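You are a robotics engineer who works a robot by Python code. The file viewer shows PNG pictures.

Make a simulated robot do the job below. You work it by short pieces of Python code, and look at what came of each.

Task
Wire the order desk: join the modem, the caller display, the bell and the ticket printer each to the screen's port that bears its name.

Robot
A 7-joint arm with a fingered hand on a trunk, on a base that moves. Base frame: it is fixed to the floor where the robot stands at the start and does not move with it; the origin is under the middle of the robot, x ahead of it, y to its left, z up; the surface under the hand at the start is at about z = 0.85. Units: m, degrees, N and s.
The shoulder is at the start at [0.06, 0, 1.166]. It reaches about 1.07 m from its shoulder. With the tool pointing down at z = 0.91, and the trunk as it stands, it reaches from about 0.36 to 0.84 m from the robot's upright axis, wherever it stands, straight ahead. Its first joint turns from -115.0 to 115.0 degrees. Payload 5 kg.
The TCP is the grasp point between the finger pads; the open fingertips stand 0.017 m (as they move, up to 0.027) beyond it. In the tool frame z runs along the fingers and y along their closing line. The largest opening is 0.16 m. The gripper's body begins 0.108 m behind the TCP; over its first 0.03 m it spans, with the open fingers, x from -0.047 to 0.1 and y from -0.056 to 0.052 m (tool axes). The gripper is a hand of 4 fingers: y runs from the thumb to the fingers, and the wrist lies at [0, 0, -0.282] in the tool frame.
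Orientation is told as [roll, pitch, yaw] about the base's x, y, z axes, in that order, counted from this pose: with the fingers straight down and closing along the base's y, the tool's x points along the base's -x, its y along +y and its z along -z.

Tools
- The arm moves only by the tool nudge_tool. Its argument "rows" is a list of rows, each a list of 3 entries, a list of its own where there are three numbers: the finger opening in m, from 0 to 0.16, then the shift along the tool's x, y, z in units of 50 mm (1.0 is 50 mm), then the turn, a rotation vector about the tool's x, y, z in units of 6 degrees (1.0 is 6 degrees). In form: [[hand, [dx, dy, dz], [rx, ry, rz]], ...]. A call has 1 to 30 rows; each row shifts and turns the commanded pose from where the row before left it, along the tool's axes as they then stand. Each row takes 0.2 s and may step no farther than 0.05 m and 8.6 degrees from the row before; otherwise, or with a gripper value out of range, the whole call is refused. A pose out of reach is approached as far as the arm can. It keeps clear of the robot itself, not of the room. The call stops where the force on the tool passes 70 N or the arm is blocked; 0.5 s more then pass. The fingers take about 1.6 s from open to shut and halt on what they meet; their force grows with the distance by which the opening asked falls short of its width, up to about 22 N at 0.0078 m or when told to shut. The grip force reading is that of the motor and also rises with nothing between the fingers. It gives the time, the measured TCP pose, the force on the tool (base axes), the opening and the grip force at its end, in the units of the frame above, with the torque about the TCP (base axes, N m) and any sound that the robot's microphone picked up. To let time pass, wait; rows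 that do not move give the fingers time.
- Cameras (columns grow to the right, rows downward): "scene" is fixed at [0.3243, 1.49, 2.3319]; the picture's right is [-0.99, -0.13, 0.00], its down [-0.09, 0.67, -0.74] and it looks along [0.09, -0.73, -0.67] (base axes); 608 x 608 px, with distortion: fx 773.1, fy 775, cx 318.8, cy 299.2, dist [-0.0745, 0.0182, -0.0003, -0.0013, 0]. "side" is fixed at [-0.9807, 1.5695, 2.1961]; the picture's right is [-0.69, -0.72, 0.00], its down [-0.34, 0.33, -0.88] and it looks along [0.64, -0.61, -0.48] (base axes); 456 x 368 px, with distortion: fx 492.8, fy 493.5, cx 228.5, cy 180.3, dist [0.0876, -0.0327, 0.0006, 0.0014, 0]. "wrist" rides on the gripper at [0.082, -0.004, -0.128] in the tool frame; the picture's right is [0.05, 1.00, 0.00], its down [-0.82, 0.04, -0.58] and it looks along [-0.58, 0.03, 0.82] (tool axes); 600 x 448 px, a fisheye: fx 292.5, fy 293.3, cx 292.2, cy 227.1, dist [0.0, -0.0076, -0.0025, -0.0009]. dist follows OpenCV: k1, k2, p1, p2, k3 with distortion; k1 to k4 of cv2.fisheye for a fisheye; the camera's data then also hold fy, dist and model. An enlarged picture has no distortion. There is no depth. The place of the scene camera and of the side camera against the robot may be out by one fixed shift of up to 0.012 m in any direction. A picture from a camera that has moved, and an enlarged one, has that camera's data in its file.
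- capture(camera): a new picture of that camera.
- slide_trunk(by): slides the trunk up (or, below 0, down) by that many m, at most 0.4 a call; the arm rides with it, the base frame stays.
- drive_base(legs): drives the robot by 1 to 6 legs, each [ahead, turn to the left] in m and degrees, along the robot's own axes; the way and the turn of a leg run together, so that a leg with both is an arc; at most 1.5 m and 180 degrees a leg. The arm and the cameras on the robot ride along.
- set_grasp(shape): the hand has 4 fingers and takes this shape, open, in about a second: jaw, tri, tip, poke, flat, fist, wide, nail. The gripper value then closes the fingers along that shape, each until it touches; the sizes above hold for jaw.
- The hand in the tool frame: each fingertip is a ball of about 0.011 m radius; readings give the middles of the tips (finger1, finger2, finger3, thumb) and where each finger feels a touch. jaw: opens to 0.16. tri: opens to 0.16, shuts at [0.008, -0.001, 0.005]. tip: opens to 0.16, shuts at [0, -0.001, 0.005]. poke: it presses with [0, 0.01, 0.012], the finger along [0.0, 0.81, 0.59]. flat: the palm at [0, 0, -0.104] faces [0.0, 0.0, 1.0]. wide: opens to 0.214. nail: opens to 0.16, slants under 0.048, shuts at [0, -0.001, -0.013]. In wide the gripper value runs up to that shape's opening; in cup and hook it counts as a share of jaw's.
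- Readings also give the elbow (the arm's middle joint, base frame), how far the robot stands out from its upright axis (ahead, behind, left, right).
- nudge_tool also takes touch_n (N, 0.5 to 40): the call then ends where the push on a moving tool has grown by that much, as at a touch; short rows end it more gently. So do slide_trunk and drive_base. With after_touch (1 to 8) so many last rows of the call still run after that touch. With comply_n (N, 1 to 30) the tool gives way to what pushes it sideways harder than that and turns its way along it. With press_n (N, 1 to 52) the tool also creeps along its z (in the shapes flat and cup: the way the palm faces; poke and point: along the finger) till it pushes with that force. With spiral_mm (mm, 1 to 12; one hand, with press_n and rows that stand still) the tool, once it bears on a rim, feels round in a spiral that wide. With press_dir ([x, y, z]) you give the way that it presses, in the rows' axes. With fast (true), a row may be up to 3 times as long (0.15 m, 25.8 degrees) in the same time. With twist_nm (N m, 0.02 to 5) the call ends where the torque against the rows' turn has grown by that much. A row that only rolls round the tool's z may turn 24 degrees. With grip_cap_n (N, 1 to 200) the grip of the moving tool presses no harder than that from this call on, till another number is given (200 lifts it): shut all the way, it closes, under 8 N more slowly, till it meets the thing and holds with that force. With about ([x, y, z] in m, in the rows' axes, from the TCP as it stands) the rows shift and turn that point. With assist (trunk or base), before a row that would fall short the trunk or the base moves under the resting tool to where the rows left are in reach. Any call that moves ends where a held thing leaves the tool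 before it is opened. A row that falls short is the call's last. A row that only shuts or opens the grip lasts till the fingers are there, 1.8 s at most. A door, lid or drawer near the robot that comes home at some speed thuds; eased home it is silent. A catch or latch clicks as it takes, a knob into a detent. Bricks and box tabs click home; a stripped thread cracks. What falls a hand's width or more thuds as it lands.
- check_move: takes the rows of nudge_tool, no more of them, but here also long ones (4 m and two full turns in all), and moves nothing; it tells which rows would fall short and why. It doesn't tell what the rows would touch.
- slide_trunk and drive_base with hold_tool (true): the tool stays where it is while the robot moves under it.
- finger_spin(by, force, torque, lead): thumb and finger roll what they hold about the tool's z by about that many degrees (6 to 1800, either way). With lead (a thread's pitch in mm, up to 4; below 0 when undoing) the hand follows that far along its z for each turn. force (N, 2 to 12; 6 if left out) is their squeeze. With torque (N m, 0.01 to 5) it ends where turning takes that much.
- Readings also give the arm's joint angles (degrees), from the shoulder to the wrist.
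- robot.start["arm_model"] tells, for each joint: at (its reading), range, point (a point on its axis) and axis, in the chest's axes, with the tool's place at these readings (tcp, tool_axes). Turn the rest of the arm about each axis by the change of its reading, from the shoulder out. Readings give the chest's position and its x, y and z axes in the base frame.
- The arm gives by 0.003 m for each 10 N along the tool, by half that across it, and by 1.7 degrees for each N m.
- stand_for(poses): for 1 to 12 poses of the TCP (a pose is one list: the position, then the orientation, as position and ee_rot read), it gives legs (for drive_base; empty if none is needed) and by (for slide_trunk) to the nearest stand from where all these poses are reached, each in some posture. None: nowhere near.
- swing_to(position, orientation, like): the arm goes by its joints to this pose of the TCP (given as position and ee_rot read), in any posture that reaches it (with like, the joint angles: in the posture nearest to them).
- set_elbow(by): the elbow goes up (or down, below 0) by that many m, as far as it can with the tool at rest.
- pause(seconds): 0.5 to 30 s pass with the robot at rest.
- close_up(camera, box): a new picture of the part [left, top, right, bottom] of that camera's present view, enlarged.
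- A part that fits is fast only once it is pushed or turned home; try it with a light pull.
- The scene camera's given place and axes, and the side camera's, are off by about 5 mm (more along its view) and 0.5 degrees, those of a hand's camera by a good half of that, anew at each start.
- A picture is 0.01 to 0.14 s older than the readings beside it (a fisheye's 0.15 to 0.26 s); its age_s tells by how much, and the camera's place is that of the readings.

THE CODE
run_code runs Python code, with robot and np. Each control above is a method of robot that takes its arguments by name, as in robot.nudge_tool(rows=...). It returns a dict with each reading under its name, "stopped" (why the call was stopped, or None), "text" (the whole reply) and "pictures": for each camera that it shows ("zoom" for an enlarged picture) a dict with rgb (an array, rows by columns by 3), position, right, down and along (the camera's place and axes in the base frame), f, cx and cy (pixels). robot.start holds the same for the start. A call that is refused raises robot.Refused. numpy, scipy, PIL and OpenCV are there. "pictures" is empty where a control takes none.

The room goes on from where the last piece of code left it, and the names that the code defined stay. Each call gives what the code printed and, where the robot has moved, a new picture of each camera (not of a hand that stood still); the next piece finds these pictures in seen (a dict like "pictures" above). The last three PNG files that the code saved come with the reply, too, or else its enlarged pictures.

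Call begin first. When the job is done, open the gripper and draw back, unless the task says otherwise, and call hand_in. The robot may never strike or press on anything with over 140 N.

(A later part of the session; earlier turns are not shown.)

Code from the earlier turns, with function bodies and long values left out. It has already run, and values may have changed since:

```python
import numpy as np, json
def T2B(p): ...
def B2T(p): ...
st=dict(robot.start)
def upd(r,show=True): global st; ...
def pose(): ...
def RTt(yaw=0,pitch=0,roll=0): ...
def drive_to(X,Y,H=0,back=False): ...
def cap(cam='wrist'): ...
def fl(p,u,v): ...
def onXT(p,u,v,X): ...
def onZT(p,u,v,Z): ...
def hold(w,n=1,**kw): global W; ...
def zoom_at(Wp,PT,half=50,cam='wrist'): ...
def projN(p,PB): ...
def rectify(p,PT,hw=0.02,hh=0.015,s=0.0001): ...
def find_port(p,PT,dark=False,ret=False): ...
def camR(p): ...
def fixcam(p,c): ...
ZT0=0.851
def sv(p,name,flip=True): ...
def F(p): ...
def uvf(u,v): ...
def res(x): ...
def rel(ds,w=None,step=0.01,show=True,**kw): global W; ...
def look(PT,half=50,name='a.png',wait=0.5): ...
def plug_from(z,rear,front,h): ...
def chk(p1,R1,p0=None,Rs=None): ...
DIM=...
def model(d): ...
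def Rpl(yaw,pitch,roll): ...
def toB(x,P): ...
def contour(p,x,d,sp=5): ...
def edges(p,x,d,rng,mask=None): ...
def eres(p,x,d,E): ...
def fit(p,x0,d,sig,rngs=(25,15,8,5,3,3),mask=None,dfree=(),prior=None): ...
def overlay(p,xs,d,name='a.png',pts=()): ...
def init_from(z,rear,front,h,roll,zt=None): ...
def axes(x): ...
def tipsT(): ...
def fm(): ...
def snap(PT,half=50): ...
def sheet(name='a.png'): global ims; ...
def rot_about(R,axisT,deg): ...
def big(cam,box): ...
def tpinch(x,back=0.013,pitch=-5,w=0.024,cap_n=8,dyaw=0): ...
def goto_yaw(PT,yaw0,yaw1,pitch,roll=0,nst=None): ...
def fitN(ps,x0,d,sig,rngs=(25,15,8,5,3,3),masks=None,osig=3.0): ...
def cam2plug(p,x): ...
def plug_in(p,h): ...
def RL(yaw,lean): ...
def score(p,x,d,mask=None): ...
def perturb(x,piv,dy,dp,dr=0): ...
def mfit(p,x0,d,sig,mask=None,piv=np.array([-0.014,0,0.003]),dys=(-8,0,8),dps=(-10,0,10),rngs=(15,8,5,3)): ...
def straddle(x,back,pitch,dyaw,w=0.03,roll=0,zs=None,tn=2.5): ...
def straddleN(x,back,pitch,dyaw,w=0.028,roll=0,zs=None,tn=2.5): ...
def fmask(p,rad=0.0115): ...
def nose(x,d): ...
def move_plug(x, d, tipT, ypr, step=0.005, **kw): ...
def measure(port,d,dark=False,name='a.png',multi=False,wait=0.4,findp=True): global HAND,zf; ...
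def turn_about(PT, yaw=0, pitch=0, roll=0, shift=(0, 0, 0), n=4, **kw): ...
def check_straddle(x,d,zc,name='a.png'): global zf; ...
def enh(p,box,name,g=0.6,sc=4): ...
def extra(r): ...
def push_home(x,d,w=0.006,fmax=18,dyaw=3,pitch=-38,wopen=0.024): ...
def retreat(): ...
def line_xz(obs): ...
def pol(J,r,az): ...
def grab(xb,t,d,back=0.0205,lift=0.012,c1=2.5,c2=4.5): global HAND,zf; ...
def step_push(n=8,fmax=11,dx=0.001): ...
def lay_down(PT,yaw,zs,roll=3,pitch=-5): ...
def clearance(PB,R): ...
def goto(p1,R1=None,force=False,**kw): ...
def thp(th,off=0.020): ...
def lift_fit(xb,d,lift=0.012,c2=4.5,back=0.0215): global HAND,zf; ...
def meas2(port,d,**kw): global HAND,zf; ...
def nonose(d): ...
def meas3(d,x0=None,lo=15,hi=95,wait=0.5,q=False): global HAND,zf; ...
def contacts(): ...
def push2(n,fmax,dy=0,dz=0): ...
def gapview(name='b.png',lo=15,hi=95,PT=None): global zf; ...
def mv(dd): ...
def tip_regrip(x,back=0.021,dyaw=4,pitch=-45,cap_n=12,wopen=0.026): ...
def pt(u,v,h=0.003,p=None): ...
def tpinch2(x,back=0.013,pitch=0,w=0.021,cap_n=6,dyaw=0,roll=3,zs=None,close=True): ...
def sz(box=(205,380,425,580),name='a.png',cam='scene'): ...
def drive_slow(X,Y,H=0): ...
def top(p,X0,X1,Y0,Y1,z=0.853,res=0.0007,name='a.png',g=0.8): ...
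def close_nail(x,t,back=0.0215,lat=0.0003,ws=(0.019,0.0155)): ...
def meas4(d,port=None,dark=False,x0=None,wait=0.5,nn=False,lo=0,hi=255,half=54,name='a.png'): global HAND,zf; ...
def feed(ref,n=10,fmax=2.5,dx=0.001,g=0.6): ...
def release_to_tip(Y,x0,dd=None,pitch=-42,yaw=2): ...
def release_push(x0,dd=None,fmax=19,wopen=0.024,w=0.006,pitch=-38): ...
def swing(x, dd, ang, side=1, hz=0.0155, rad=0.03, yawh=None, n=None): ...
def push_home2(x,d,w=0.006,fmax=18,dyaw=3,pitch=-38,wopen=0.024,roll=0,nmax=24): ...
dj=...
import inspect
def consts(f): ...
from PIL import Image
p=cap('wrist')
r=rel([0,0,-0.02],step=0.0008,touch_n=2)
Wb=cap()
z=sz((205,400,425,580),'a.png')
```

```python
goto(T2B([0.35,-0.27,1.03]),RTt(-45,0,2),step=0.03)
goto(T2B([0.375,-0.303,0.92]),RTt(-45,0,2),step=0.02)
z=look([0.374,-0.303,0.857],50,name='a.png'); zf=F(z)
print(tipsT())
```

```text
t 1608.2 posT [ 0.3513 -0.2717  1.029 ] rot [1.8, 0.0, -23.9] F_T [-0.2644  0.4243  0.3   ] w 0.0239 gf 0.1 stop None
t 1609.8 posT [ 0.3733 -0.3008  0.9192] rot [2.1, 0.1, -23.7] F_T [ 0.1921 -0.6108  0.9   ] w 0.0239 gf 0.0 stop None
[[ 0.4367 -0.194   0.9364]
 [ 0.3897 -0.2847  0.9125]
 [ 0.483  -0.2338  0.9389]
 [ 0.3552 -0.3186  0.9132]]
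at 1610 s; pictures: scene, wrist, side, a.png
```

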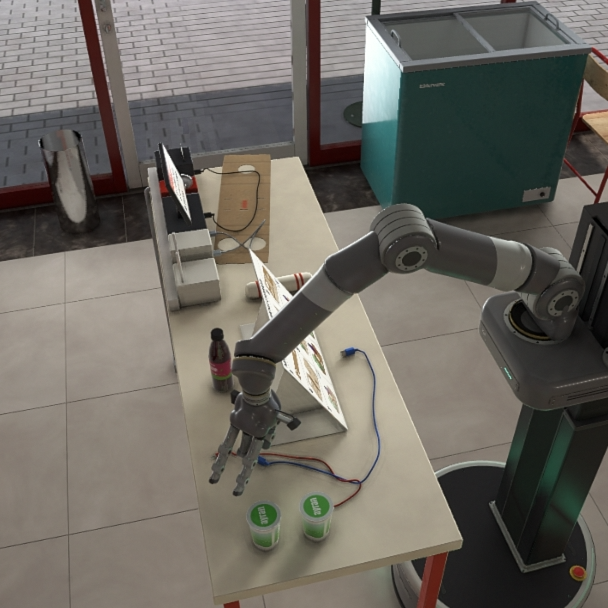

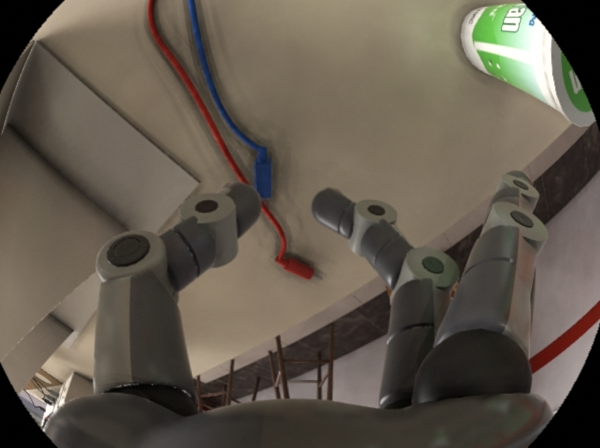

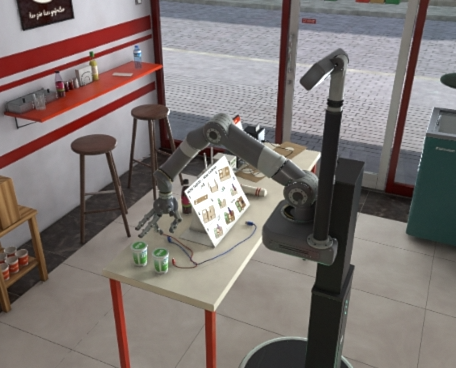

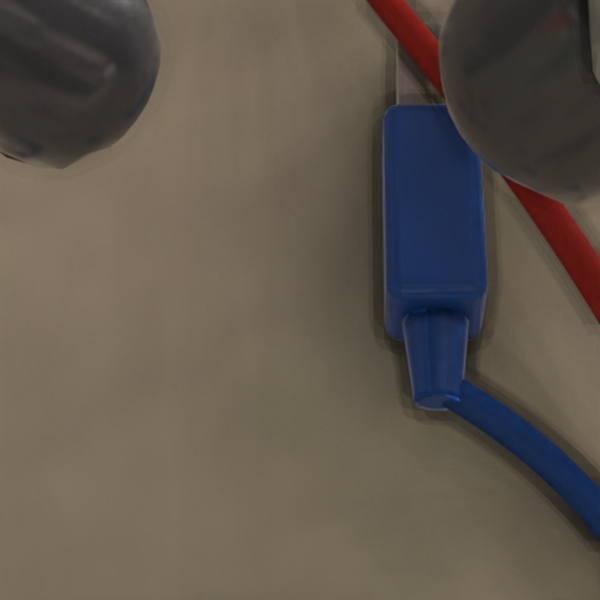

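```python
x0=init_from(zf,(436,290),(432,106),0.0156,90); print(x0)
x,_=fit(zf,x0,nonose(dj),[.005,.005,.0005,8,3,5],rngs=(15,8,5,3),mask=fmask(zf)); overlay(zf,[x],dj,'b.png')
a,n=axes(x); pc=x[:3]-a*0.013
Rg=RTt(x[3],0,-4); hold(0.02,1); f2=np.array(st['fingertips'][1])
tc=T2B([pc[0],pc[1],ZT0+0.0156+0.011+0.008])-Rg@f2
goto(tc,Rg,step=0.01)
upd(robot.pause(seconds=0.5),False); e=pc-tipsT()[1]; e[2]=0; print(e); rel(e,show=False)
r=rel([0,0,-0.014],step=0.0007,touch_n=1.5); print(r.get('touch'),contacts()); fm()
z=look(pc,50,name='a.png')
```

```text
[  0.3799  -0.328    0.8588 -44.2145   0.      90.    ]
fit [ 0.3806 -0.3284  0.8589] [-43.6  -0.5  91. ] n 125 med 0.28 {}
t 1612.5 posT [ 0.3623 -0.3313  0.8934] rot [-4.0, 0.0, -22.4] F_T [ 0.135  -0.4814 -0.3   ] w 0.0192 gf 0.1 stop None
[-0.0055 -0.0033  0.    ]
t 1616.5 posT [ 0.3568 -0.3345  0.8852] rot [-4.0, 0.1, -22.4] F_T [0.0305 0.6317 0.3   ] w 0.0194 gf 0.0 stop stopped in row 12: the force on the tool changed by as much as was asked; the commanded pose now lies on the row's line, as far along as the tool got
[None, [-0.0012, 0.0191, 0.0188], None, None] [None, array([ 0.3699, -0.3224,  0.8651]), None, None]
   F [0.5 0.5 0.4] touch [None, [-0.0009, 0.0196, 0.0195], None, None] w 0.0194 f2 [ 0.3704 -0.3206  0.8779]
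at 1618 s; pictures: scene, wrist, side, b.png, a.png
```

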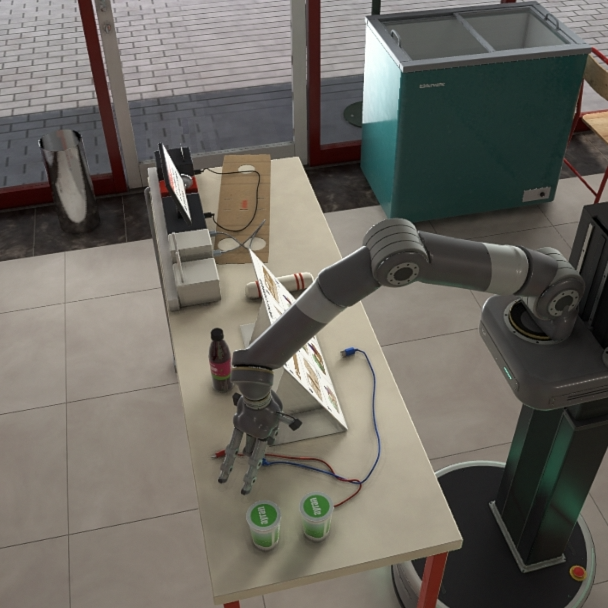

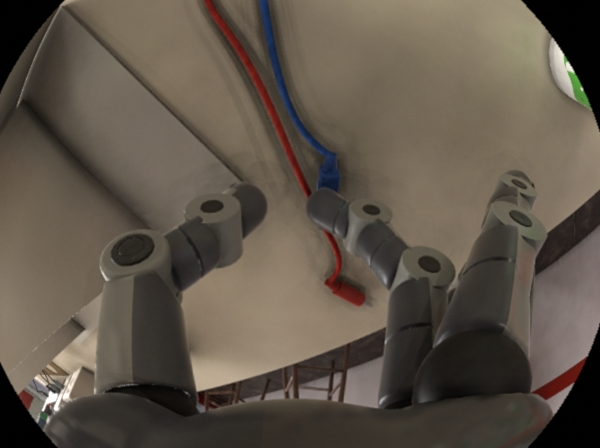

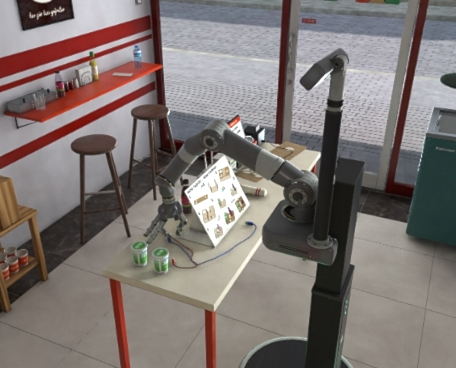

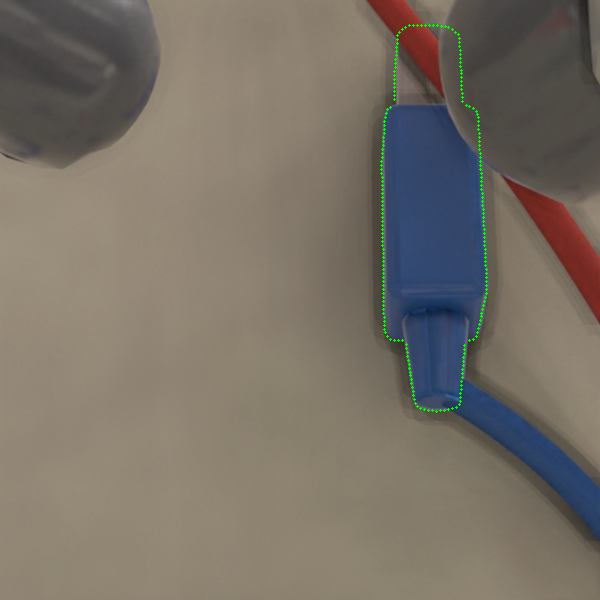

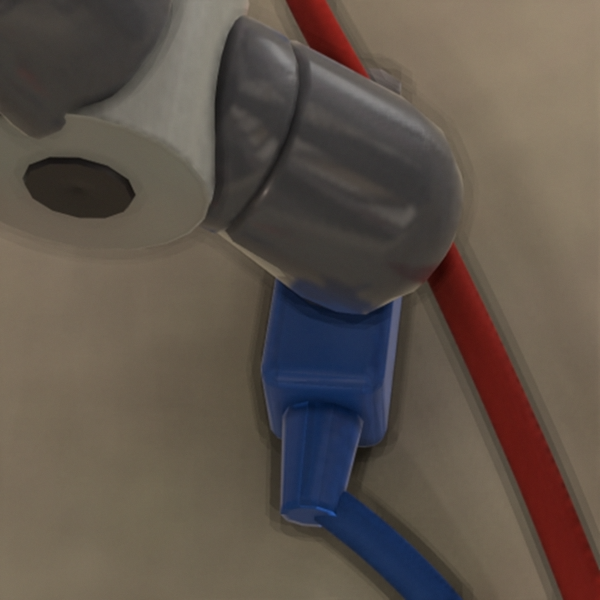

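```python
mv([0,0,-0.0004])
for i in range(4):
    mv(-a*0.010+n*0.001)
rel([0,0,0.03],step=0.01)
z=look(pc-a*0.04,55,name='a.png'); zf=F(z)
```

```text
Traceback (most recent call last):
  File "code204", line 1, in <module>
    mv([0,0,-0.0004])
    ~~^^^^^^^^^^^^^^^
  File "code112", line 8, in mv
    r=upd(robot.pause(seconds=0.5),False); e+=extra(r); f=RT.T@np.array(r['contact_force']); c=contacts()
                                                                                               ~~~~~~~~^^
  File "code111", line 2, in contacts
    P,R=pose(); return [np.round(B2T(P+R@np.array(t)),4) if t is not None else None for t in st['touch']]
                                                                                             ~~^^^^^^^^^
KeyError: 'touch'
at 1619 s; pictures: scene, wrist, side
```

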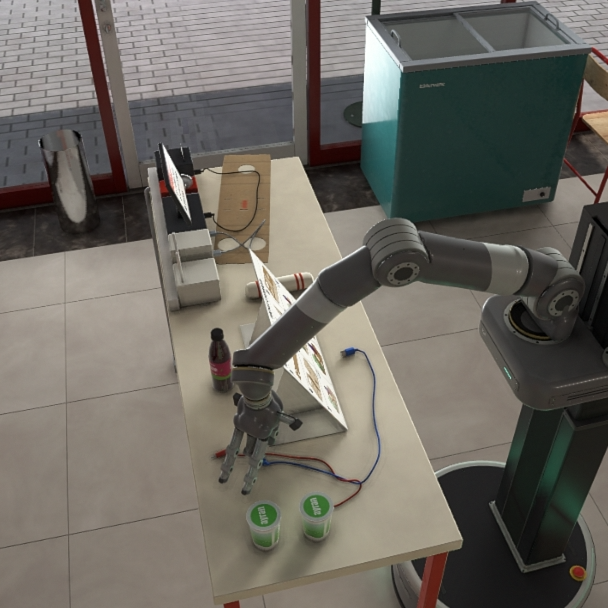

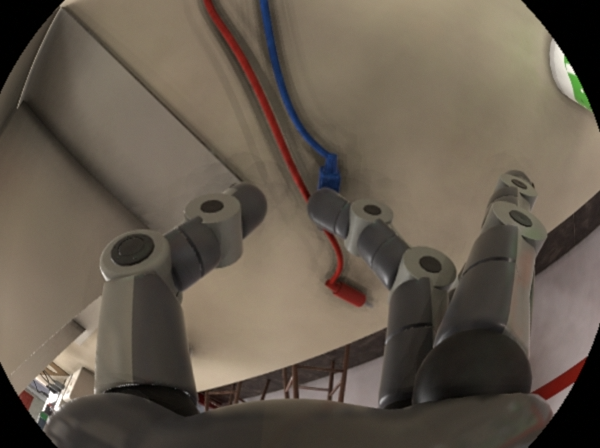

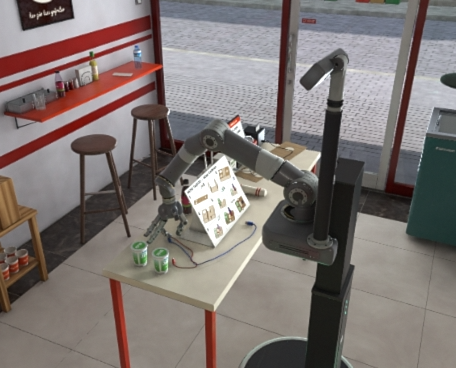

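```python
def contacts():
    P,R=pose(); return [np.round(B2T(P+R@np.array(t)),4) if t is not None else None for t in (st.get('touch') or [None]*4)]
for i in range(5):
    f=mv([0,0,-0.0005])
    if f[2]>1.2: break
z=look(pc,50,name='a.png')
```

```text
[ 0.3552 -0.3342  0.8866] [0.  0.9 1.9] w 0.0191 [ 0.3676 -0.3229  0.8671] None  []
at 1621 s; pictures: scene, wrist, side, a.png
```

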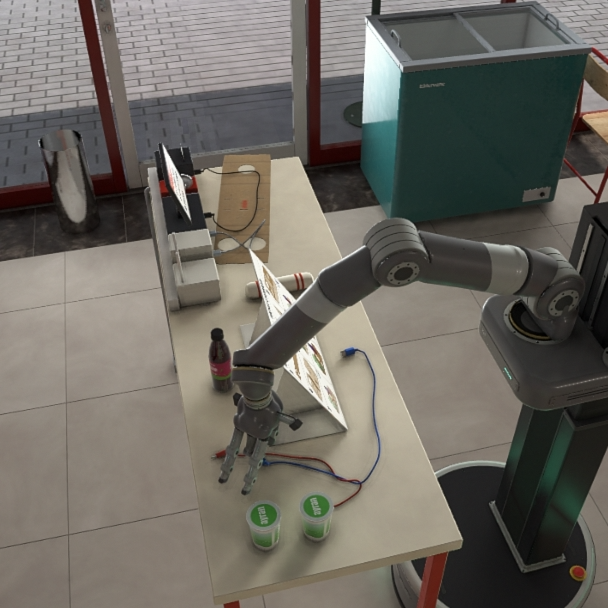

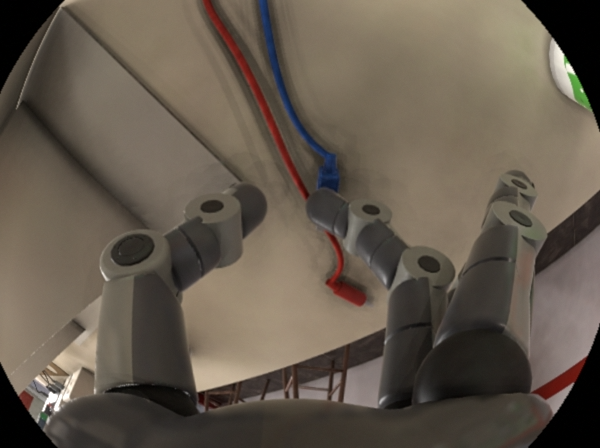

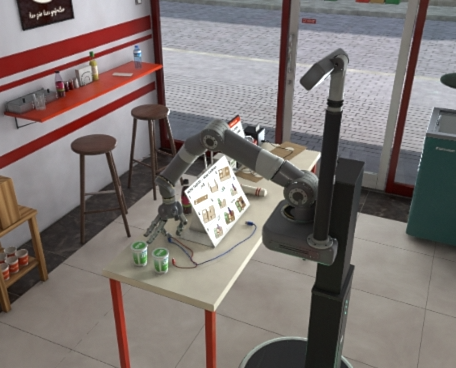

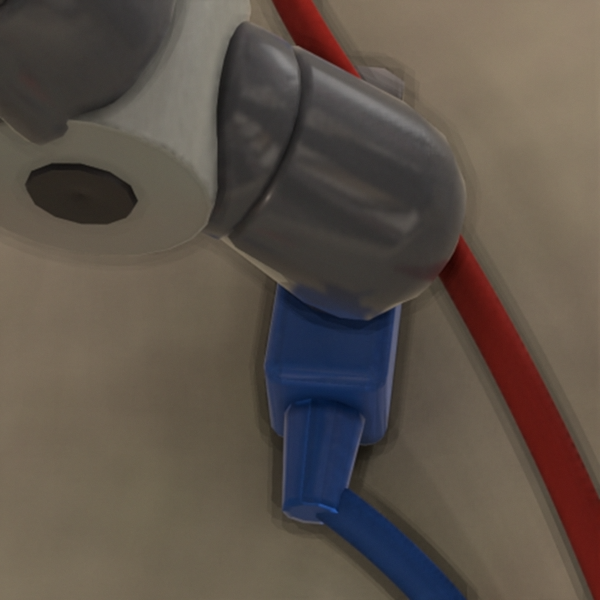

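```python
for i in range(4):
    f=mv(-a*0.010+n*0.001)
    if f[2]<0.7: mv([0,0,-0.0004])
rel([0,0,0.03],step=0.01)
z=look(pc-a*0.04,55,name='a.png'); zf=F(z)
```

```text
[ 0.3507 -0.3263  0.8851] [ 0.2 -0.7  4.5] w 0.019 [ 0.3634 -0.3154  0.8658] None  []
   [ 0.3448 -0.3173  0.8867] [ 0.3 -0.2  5.3] w 0.018 [ 0.3609 -0.3091  0.8661] None  []
   [ 0.3365 -0.312   0.8844] [-0.4  0.6  0.2] w 0.0196 None None  []
   [ 0.3365 -0.312   0.8844] [ 0.4 -0.4  0. ] w 0.0196 None None  []
   [ 0.3305 -0.3041  0.8842] [-0.4  0.1 -0.3] w 0.0196 None None  []
   [ 0.3305 -0.3042  0.8842] [ 0.9  0.1 -0.3] w 0.0196 None None  []
t 1631.7 posT [ 0.3301 -0.3026  0.9141] rot [-4.0, 0.1, -22.3] F_T [-1.0408  0.0819  0.1   ] w 0.0196 gf 0.0 stop None
at 1632 s; pictures: scene, wrist, side, a.png
```

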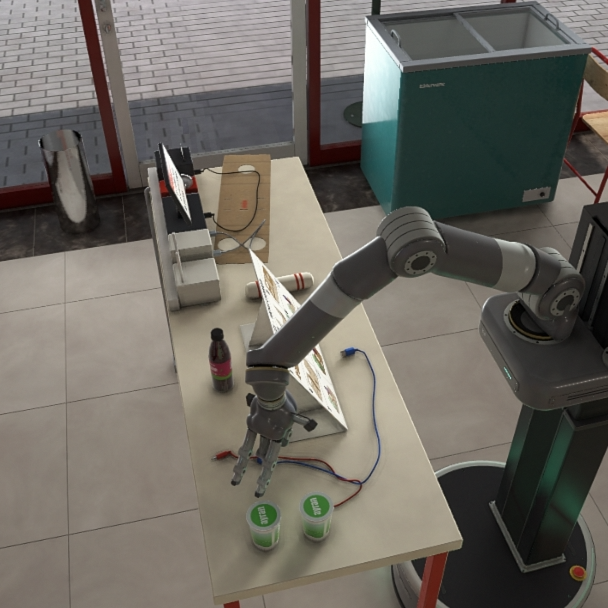

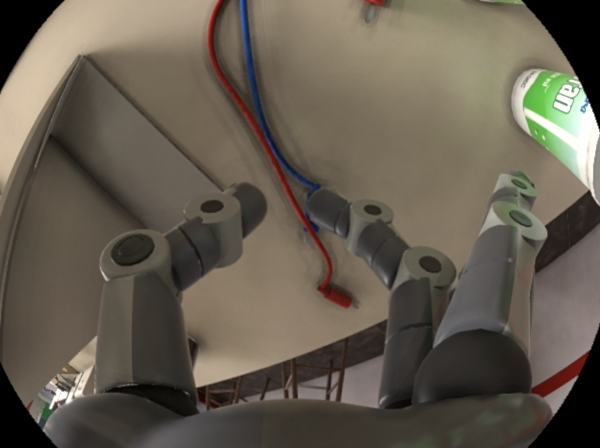

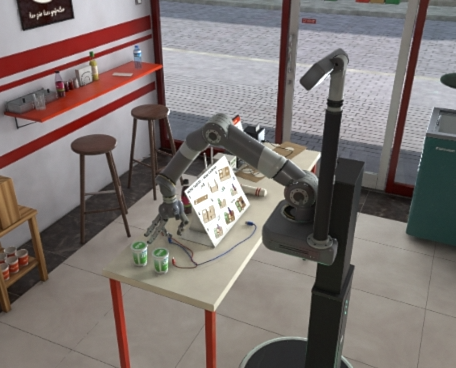

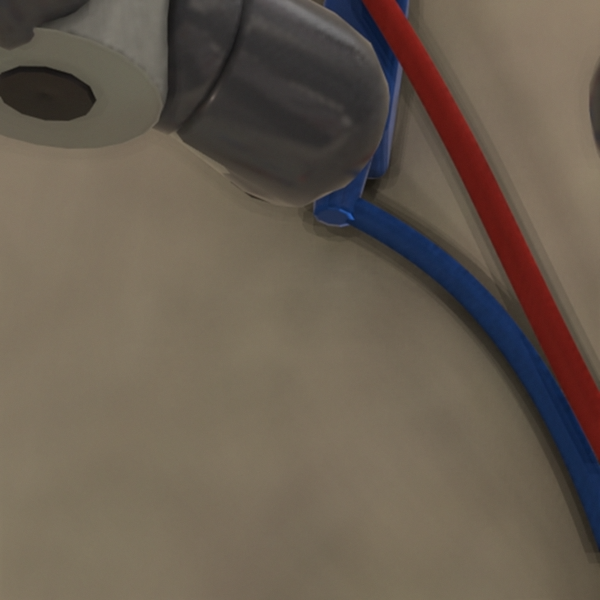

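```python
goto(T2B([0.385,-0.325,0.93]),RTt(-45,0,2),w=0.04,step=0.02)
z=look([0.372,-0.318,0.857],65,name='a.png'); zf=F(z)
Wb=cap(); Image.fromarray(Wb['rgb'][::-1,::-1]).save('b.png')
```

```text
t 1633.5 posT [ 0.3842 -0.3245  0.929 ] rot [1.9, -0.1, -23.7] F_T [ 0.6526 -0.2531  0.6   ] w 0.0384 gf 0.1 stop None
at 1634 s; pictures: scene, wrist, side, a.png, b.png
```

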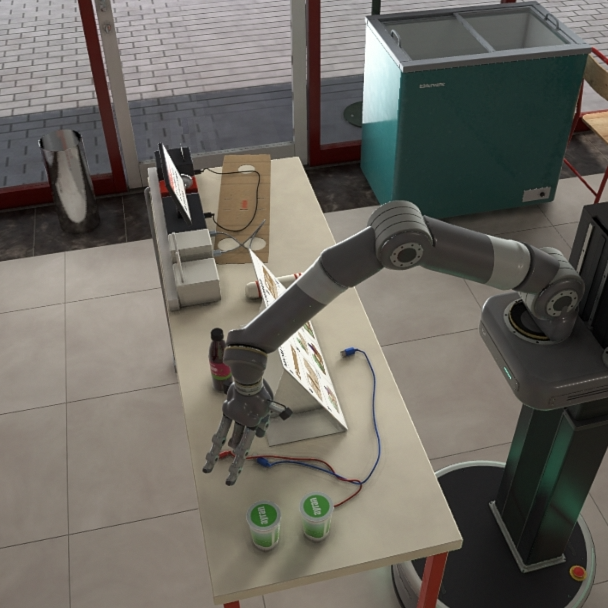

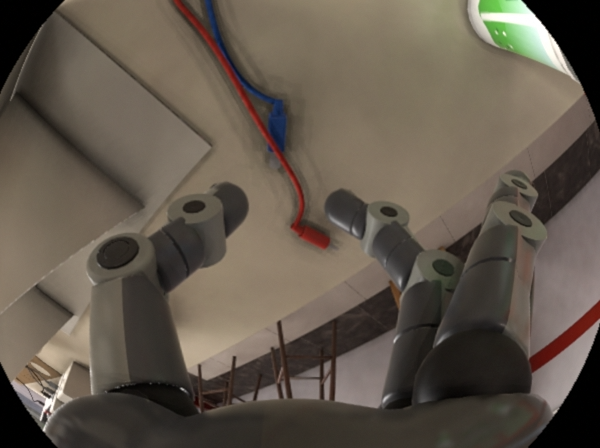

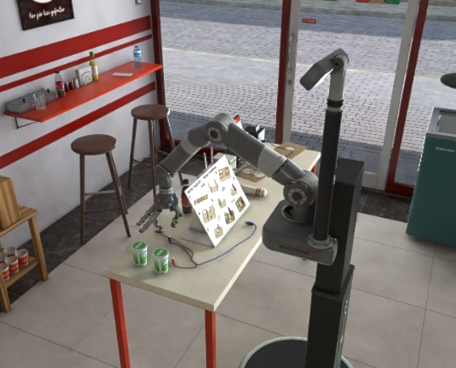

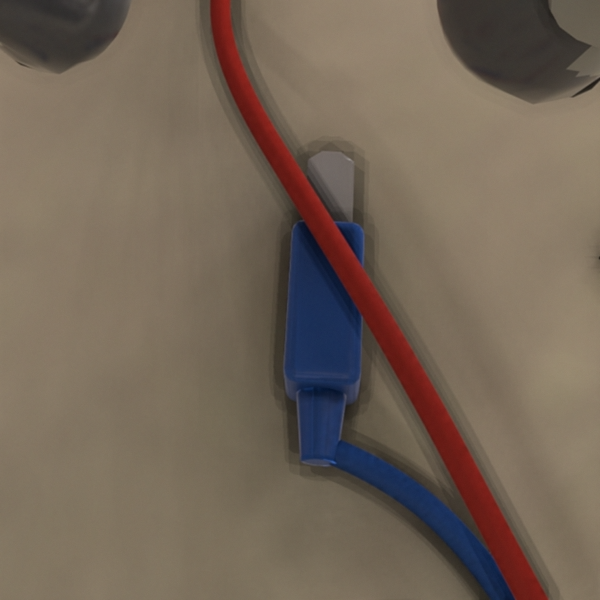

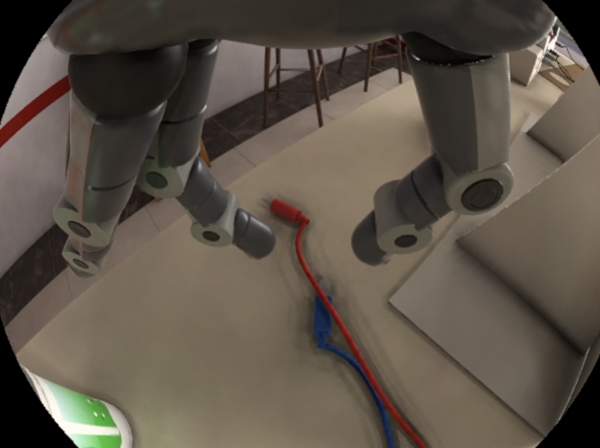

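```python
goto(T2B([0.42,-0.31,1.0]),RTt(0,0,2),step=0.03)
upd(robot.set_grasp(shape='nail'),False); W=0.16; hold(0.024,3)
goto(T2B([0.462,-0.36,0.905]),RTt(8,0,3),step=0.02)
z=look([0.46,-0.36,0.857],50,name='a.png'); zf=F(z)
print(tipsT())
```

```text
t 1635.6 posT [ 0.4209 -0.3125  1.0002] rot [2.0, 0.0, 21.3] F_T [ 0.5385  0.0057 -0.5   ] w 0.0384 gf 0.1 stop None
t 1641.5 posT [ 0.4646 -0.3598  0.905 ] rot [3.3, -0.2, 29.2] F_T [0.3311 0.3006 0.6   ] w 0.024 gf 0.0 stop None
[[ 0.4149 -0.241   0.9291]
 [ 0.4593 -0.3385  0.92  ]
 [ 0.4749 -0.2349  0.9257]
 [ 0.4661 -0.3851  0.9189]]
at 1642 s; pictures: scene, wrist, side, a.png
```

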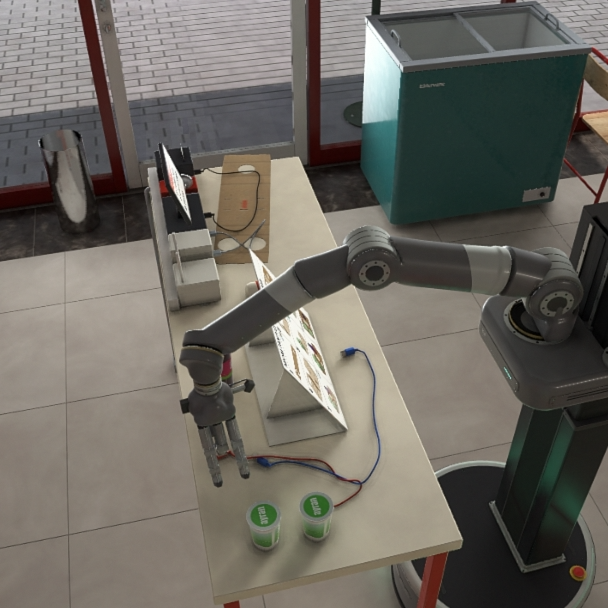

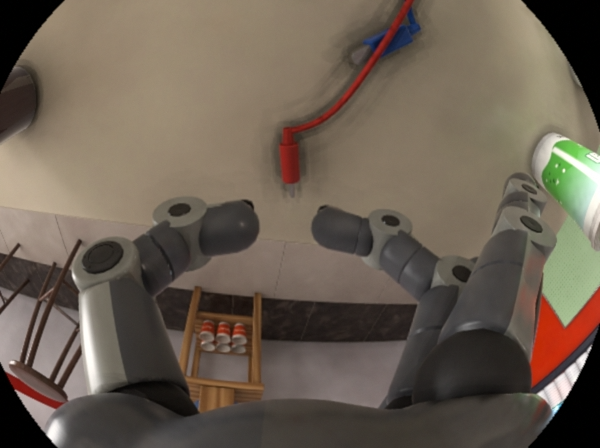

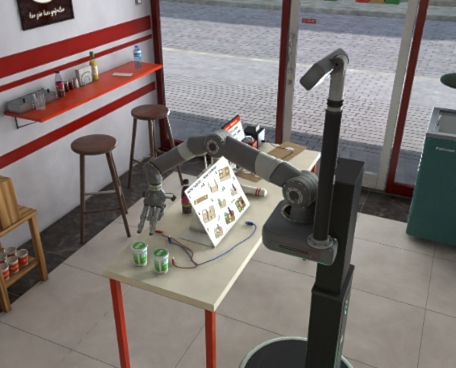

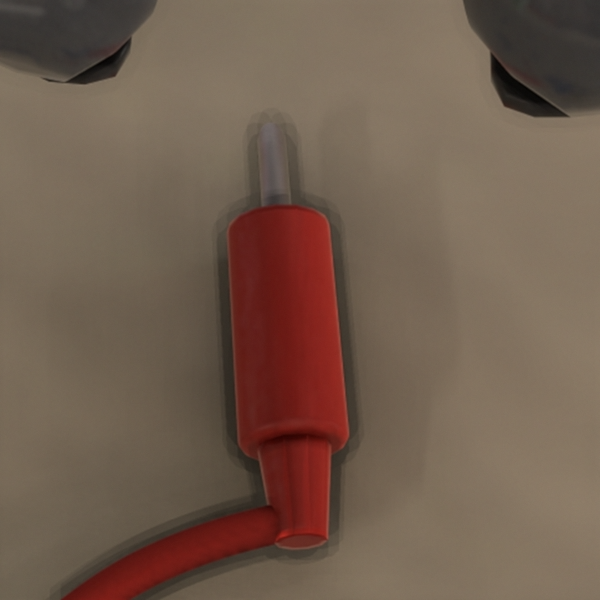

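```python
dr=dict(round=True,L=0.0255,W=0.0115,H=0.0115,Lt=0.014,tw=0.0035,th=0.0035,ch=0.002,cw=0.001,r=0.0015,Lr=0.01,r0=0.0037,r1=0.0026)
x0=init_from(zf,(293,420),(279,208),0.0115,0); print(x0)
x,dd=fit(zf,x0,dr,[.005,.005,.0002,8,1,1],rngs=(15,8,5,3,3),mask=fmask(zf),dfree=('L','W','Lt','tw','Lr','r0','r1')); overlay(zf,[x],dd,'b.png')
```

```text
[ 0.4682 -0.3539  0.8568 14.2386  0.      0.    ]
fit [ 0.4689 -0.3533  0.8568] [14.7  0.   0. ] n 183 med 0.01 {'L': np.float64(0.0264), 'W': np.float64(0.012), 'Lt': np.float64(0.0133), 'tw': np.float64(0.0035), 'Lr': np.float64(0.0095), 'r0': np.float64(0.004), 'r1': np.float64(0.0029)}
at 1642 s; pictures: b.png
```

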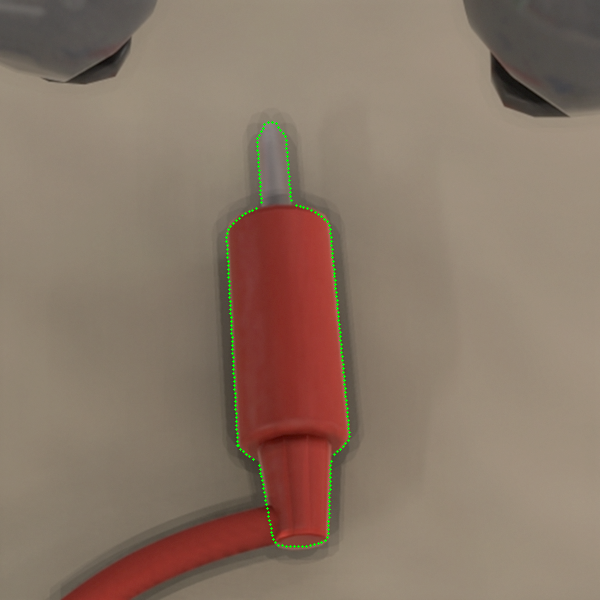

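```python
dr.update(L=0.026,W=0.0118,H=0.0118,Lt=0.0133,Lr=0.0097,r0=0.0039,r1=0.0028); DIM['jack']=dr
xR=x.copy()
straddleN(xR,0.016,-2,0,w=0.022,roll=3,tn=2)
xR,t=check_straddle(xR,dr,ZT0+0.0059,name='b.png')
close_nail(xR,t,back=0.016,ws=(0.016,0.012))
x2=lift_fit(xR,dr,back=0.016)
```

```text
t 1647.1 posT [ 0.4543 -0.3574  0.8505] rot [3.0, -2.1, 35.8] F_T [-0.7724  1.0504 -0.2   ] w 0.0232 gf 0.1 stop stopped in row 11: the force on the tool changed by as much as was asked; the commanded pose now lies on the row's line, as far along as the tool got
[None, None, None, [0.0001, -0.0253, -0.0016]]
fit [ 0.4686 -0.3531  0.8575] [14.6  0.2  2.1] n 221 med 0.4 {}
tips in plug yaw frame [-0.0152  0.0197  0.006 ] [-0.0159 -0.0234  0.0061] mid [-0.0156 -0.0018  0.0061]
   F [-0.1  0.9  2.2] touch [None, None, None, [-0.0002, -0.024, -0.0017]] w 0.0223 f2 [ 0.4481 -0.3347  0.8627]
t 1652.5 posT [ 0.4537 -0.3542  0.8493] rot [3.0, -2.1, 36.0] F_T [-1.2425 -0.1616  2.2   ] w 0.0065 gf 2.6 stop None
[None, [0.0004, 0.0052, -0.0084], None, [0.0006, -0.0094, -0.008]]
t 1653.4 posT [ 0.4528 -0.3539  0.8607] rot [2.9, -2.1, 35.9] F_T [1.5946 0.2396 0.5   ] w 0.006 gf 2.3 stop None
[None, [0.0001, 0.0043, -0.0087], None, [-0.0009, -0.0058, -0.0087]] 0.0057
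  score 78.7 [ 0.4686 -0.3515  0.8689] [15.4 -1.3 -3.3]
  score 77.6 [ 0.4683 -0.3515  0.8691] [15.5  0.1 -2.7]
  score 76.8 [ 0.4685 -0.3515  0.869 ] [15.5 -0.6 -1.8]
[[-0.0453  0.1057  0.0018]
 [-0.0155  0.014   0.0058]
 [ 0.0146  0.1047  0.0046]
 [-0.0161 -0.0151  0.0047]] [ 3.  -2.1 15. ]
at 1655 s; pictures: scene, wrist, side, b.png, a.png
```

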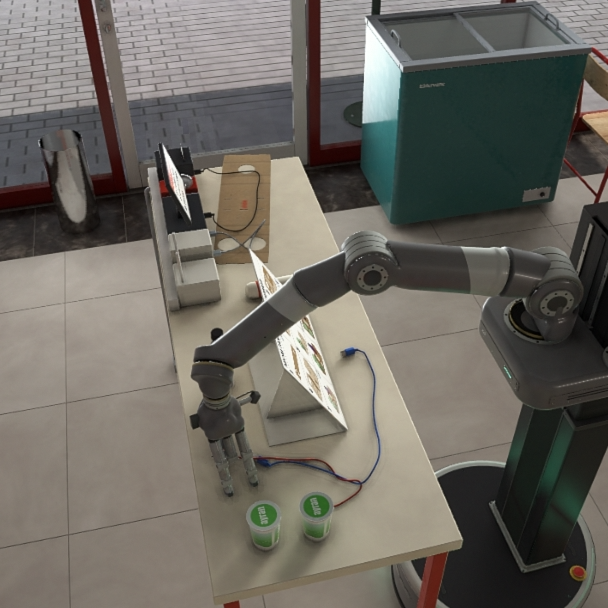

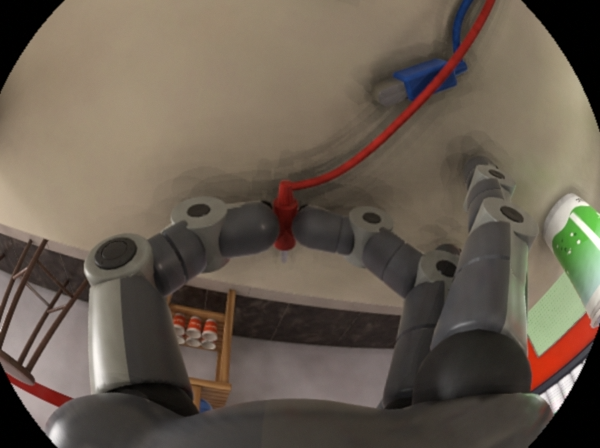

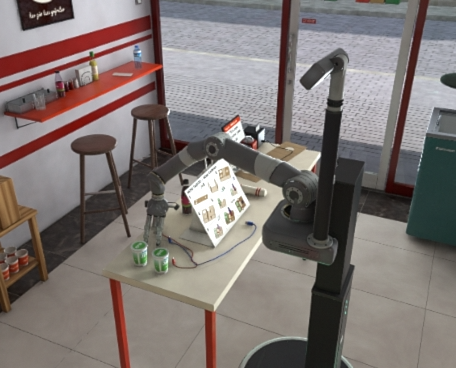

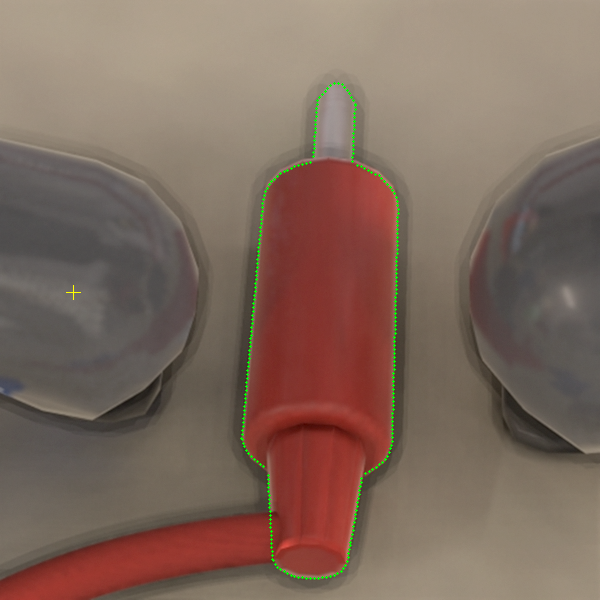

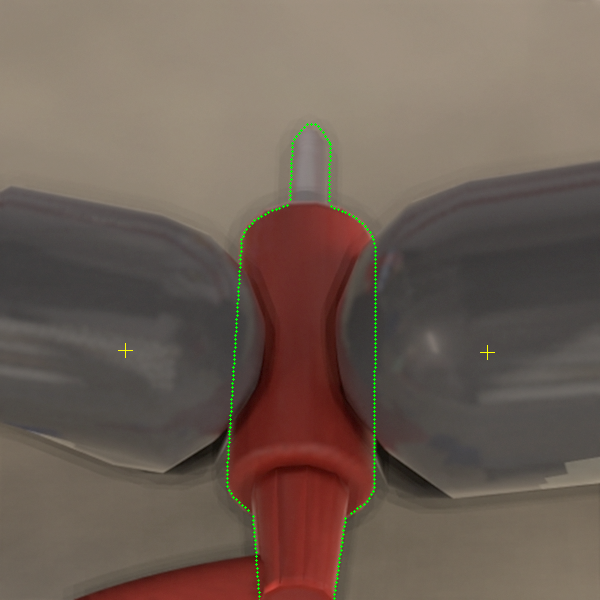

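```python
goto(T2B([0.45,-0.37,0.875]),RTt(0,-2,3),step=0.01)
goto(T2B([0.435,-0.415,0.868]),RTt(-25,-2,3),step=0.01,astep=4)
upd(robot.pause(seconds=0.8),False)
z=sz((205,400,425,580),'a.png')
```

```text
t 1655.6 posT [ 0.4497 -0.3716  0.8767] rot [3.2, -2.2, 21.0] F_T [-0.4204  1.1284  0.1   ] w 0.0057 gf 4.3 stop None
t 1657.4 posT [ 0.4344 -0.4143  0.8667] rot [2.8, -2.0, -3.6] F_T [ 0.491   0.9894 -0.5   ] w 0.0057 gf 4.4 stop None
at 1658 s; pictures: scene, wrist, side, a.png
```

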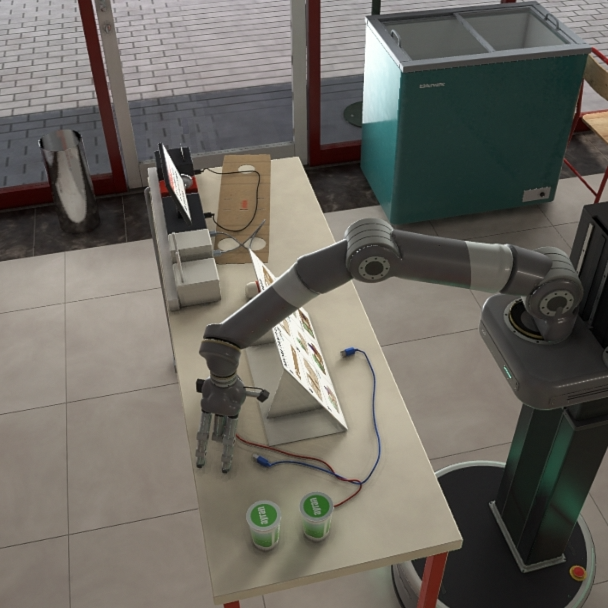

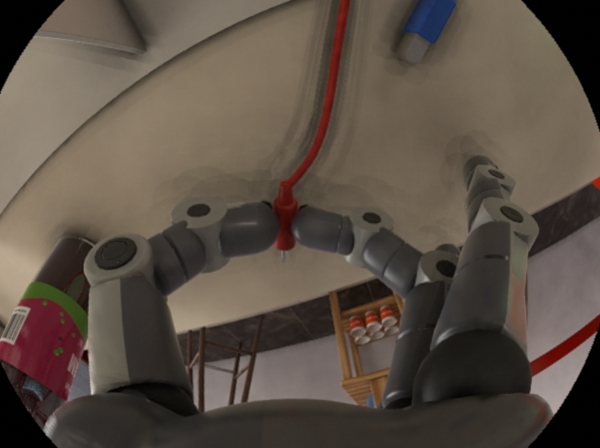

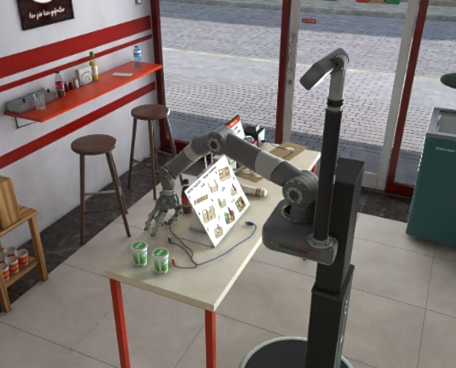

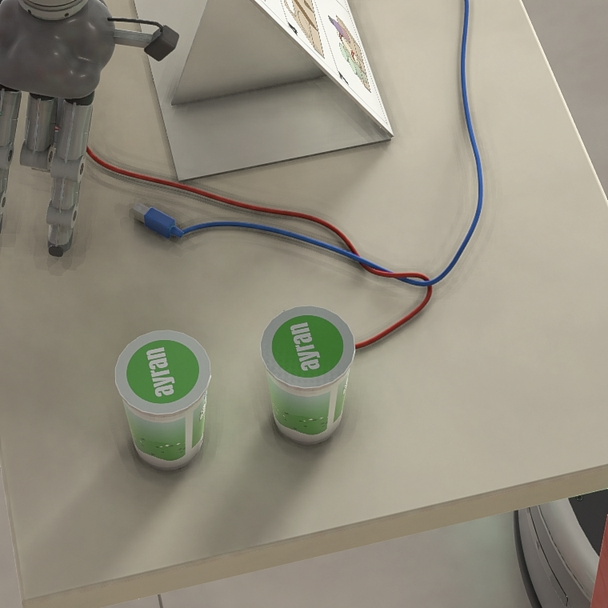

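```python
r=rel([0,0,-0.025],step=0.0008,touch_n=2); print(r.get('touch'))
hold(0.014,1); hold(0.024,2); rel([0,0,0.03],step=0.01)
goto(T2B([0.42,-0.32,1.0]),RTt(-20,0,2),step=0.03)
upd(robot.set_grasp(shape='tip'),False); W=0.16; hold(0.024,3)
goto(T2B([0.372,-0.316,0.91]),RTt(-45,0,2),step=0.02)
z=look([0.368,-0.315,0.857],50,name='a.png'); zf=F(z)
```

```text
t 1662.2 posT [ 0.4357 -0.4146  0.855 ] rot [3.1, -2.0, -4.1] F_T [ 0.4147 -0.5899  1.8   ] w 0.0057 gf 4.6 stop stopped in row 17: the force on the tool changed by as much as was asked; the commanded pose now lies on the row's line, as far along as the tool got
[[0.0311, 0.103, 0.0097], [-0.0006, 0.0056, -0.0083], None, [-0.0001, -0.0062, -0.0085]]
t 1665.5 posT [ 0.4359 -0.415   0.8847] rot [2.8, -2.1, -4.1] F_T [ 0.6944 -0.6984 -0.7   ] w 0.0233 gf 0.0 stop None
t 1667.2 posT [ 0.4204 -0.3167  0.9997] rot [2.0, 0.3, 1.4] F_T [ 0.1294  0.0571 -0.7   ] w 0.0233 gf 0.0 stop None
t 1673.1 posT [ 0.3738 -0.3206  0.9115] rot [2.2, -0.2, -24.2] F_T [-0.135   0.4814 -0.1   ] w 0.0232 gf 0.0 stop None
  !! MISS 0.0051 0.5 chest axes: [[0.9262, 0.377, 0.0], [-0.377, 0.9262, -0.0001], [0.0, 0.0, 1.0]] [-0.3, 55.6, -5.4, 86.1, -1.3, 43.2, -65.4]
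at 1674 s; pictures: scene, wrist, side, a.png
```

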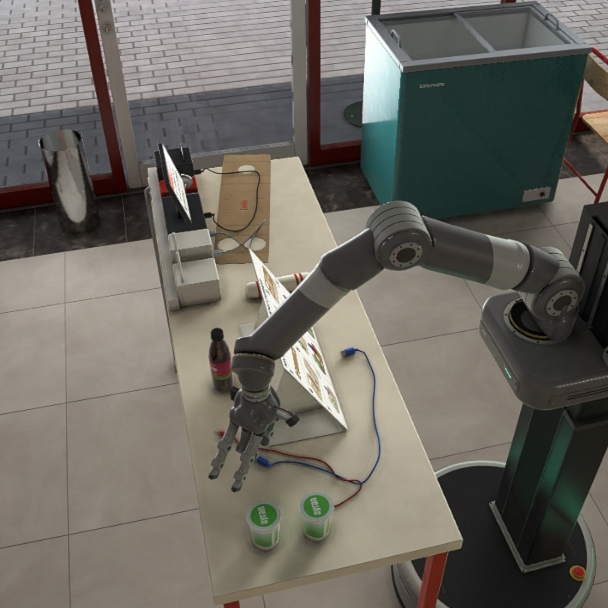

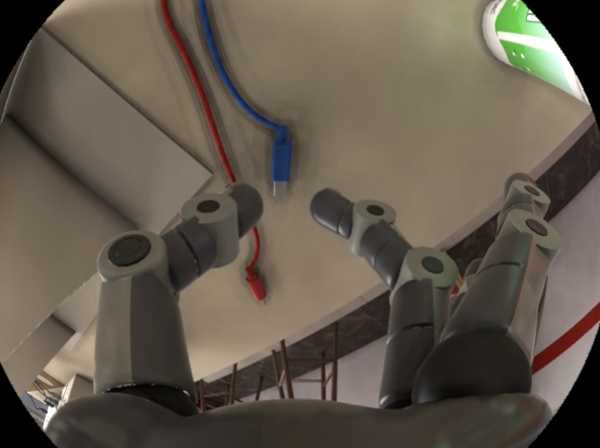

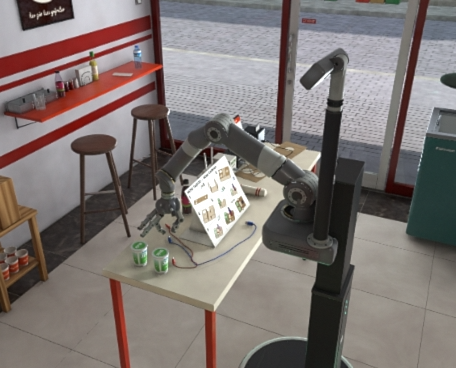

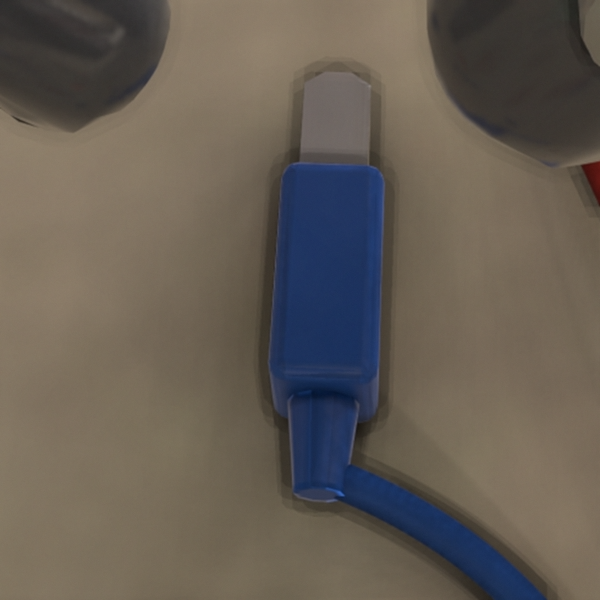

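```python
x0=init_from(zf,(324,372),(333,164),0.0156,90); print(x0)
x,_=fit(zf,x0,dj,[.005,.005,.0005,8,3,5],rngs=(15,8,5,3),mask=fmask(zf)); overlay(zf,[x],dj,'b.png')
tpinch2(x,back=0.015,w=0.019,cap_n=6)
rel([0,0,0.04],step=0.008); print(st.get('touch'),st['width'])
z=sz((205,400,425,580),'a.png')
```

```text
[  0.3758  -0.3248   0.8588 -45.8142   0.      90.    ]
fit [ 0.3759 -0.3251  0.8594] [-46.7  -0.4  87.7] n 196 med 0.5 {}
t 1679.0 posT [ 0.3655 -0.3131  0.8694] rot [2.9, -0.3, -25.6] F_T [0.0667 0.725  1.    ] w 0.0206 gf 0.1 stop stopped in row 14: the force on the tool changed by as much as was asked; the commanded pose now lies on the row's line, as far along as the tool got
[None, None, None, [0.0085, -0.0254, 0.019]]
t 1680.9 posT [ 0.3672 -0.3132  0.8711] rot [2.9, -0.3, -25.6] F_T [ 0.274  0.43  -0.5  ] w 0.0104 gf 6.1 stop None
[None, [0.0002, 0.0051, 0.005], None, [0.0007, -0.0069, 0.0046]]
t 1682.4 posT [ 0.3638 -0.314   0.9114] rot [2.9, -0.3, -25.6] F_T [-0.5023  0.0876  0.3   ] w 0.0104 gf 6.3 stop None
[None, [0.0002, 0.0049, 0.005], None, [0.0001, -0.0073, 0.0036]] 0.0104
at 1682 s; pictures: scene, wrist, side, b.png, a.png
```

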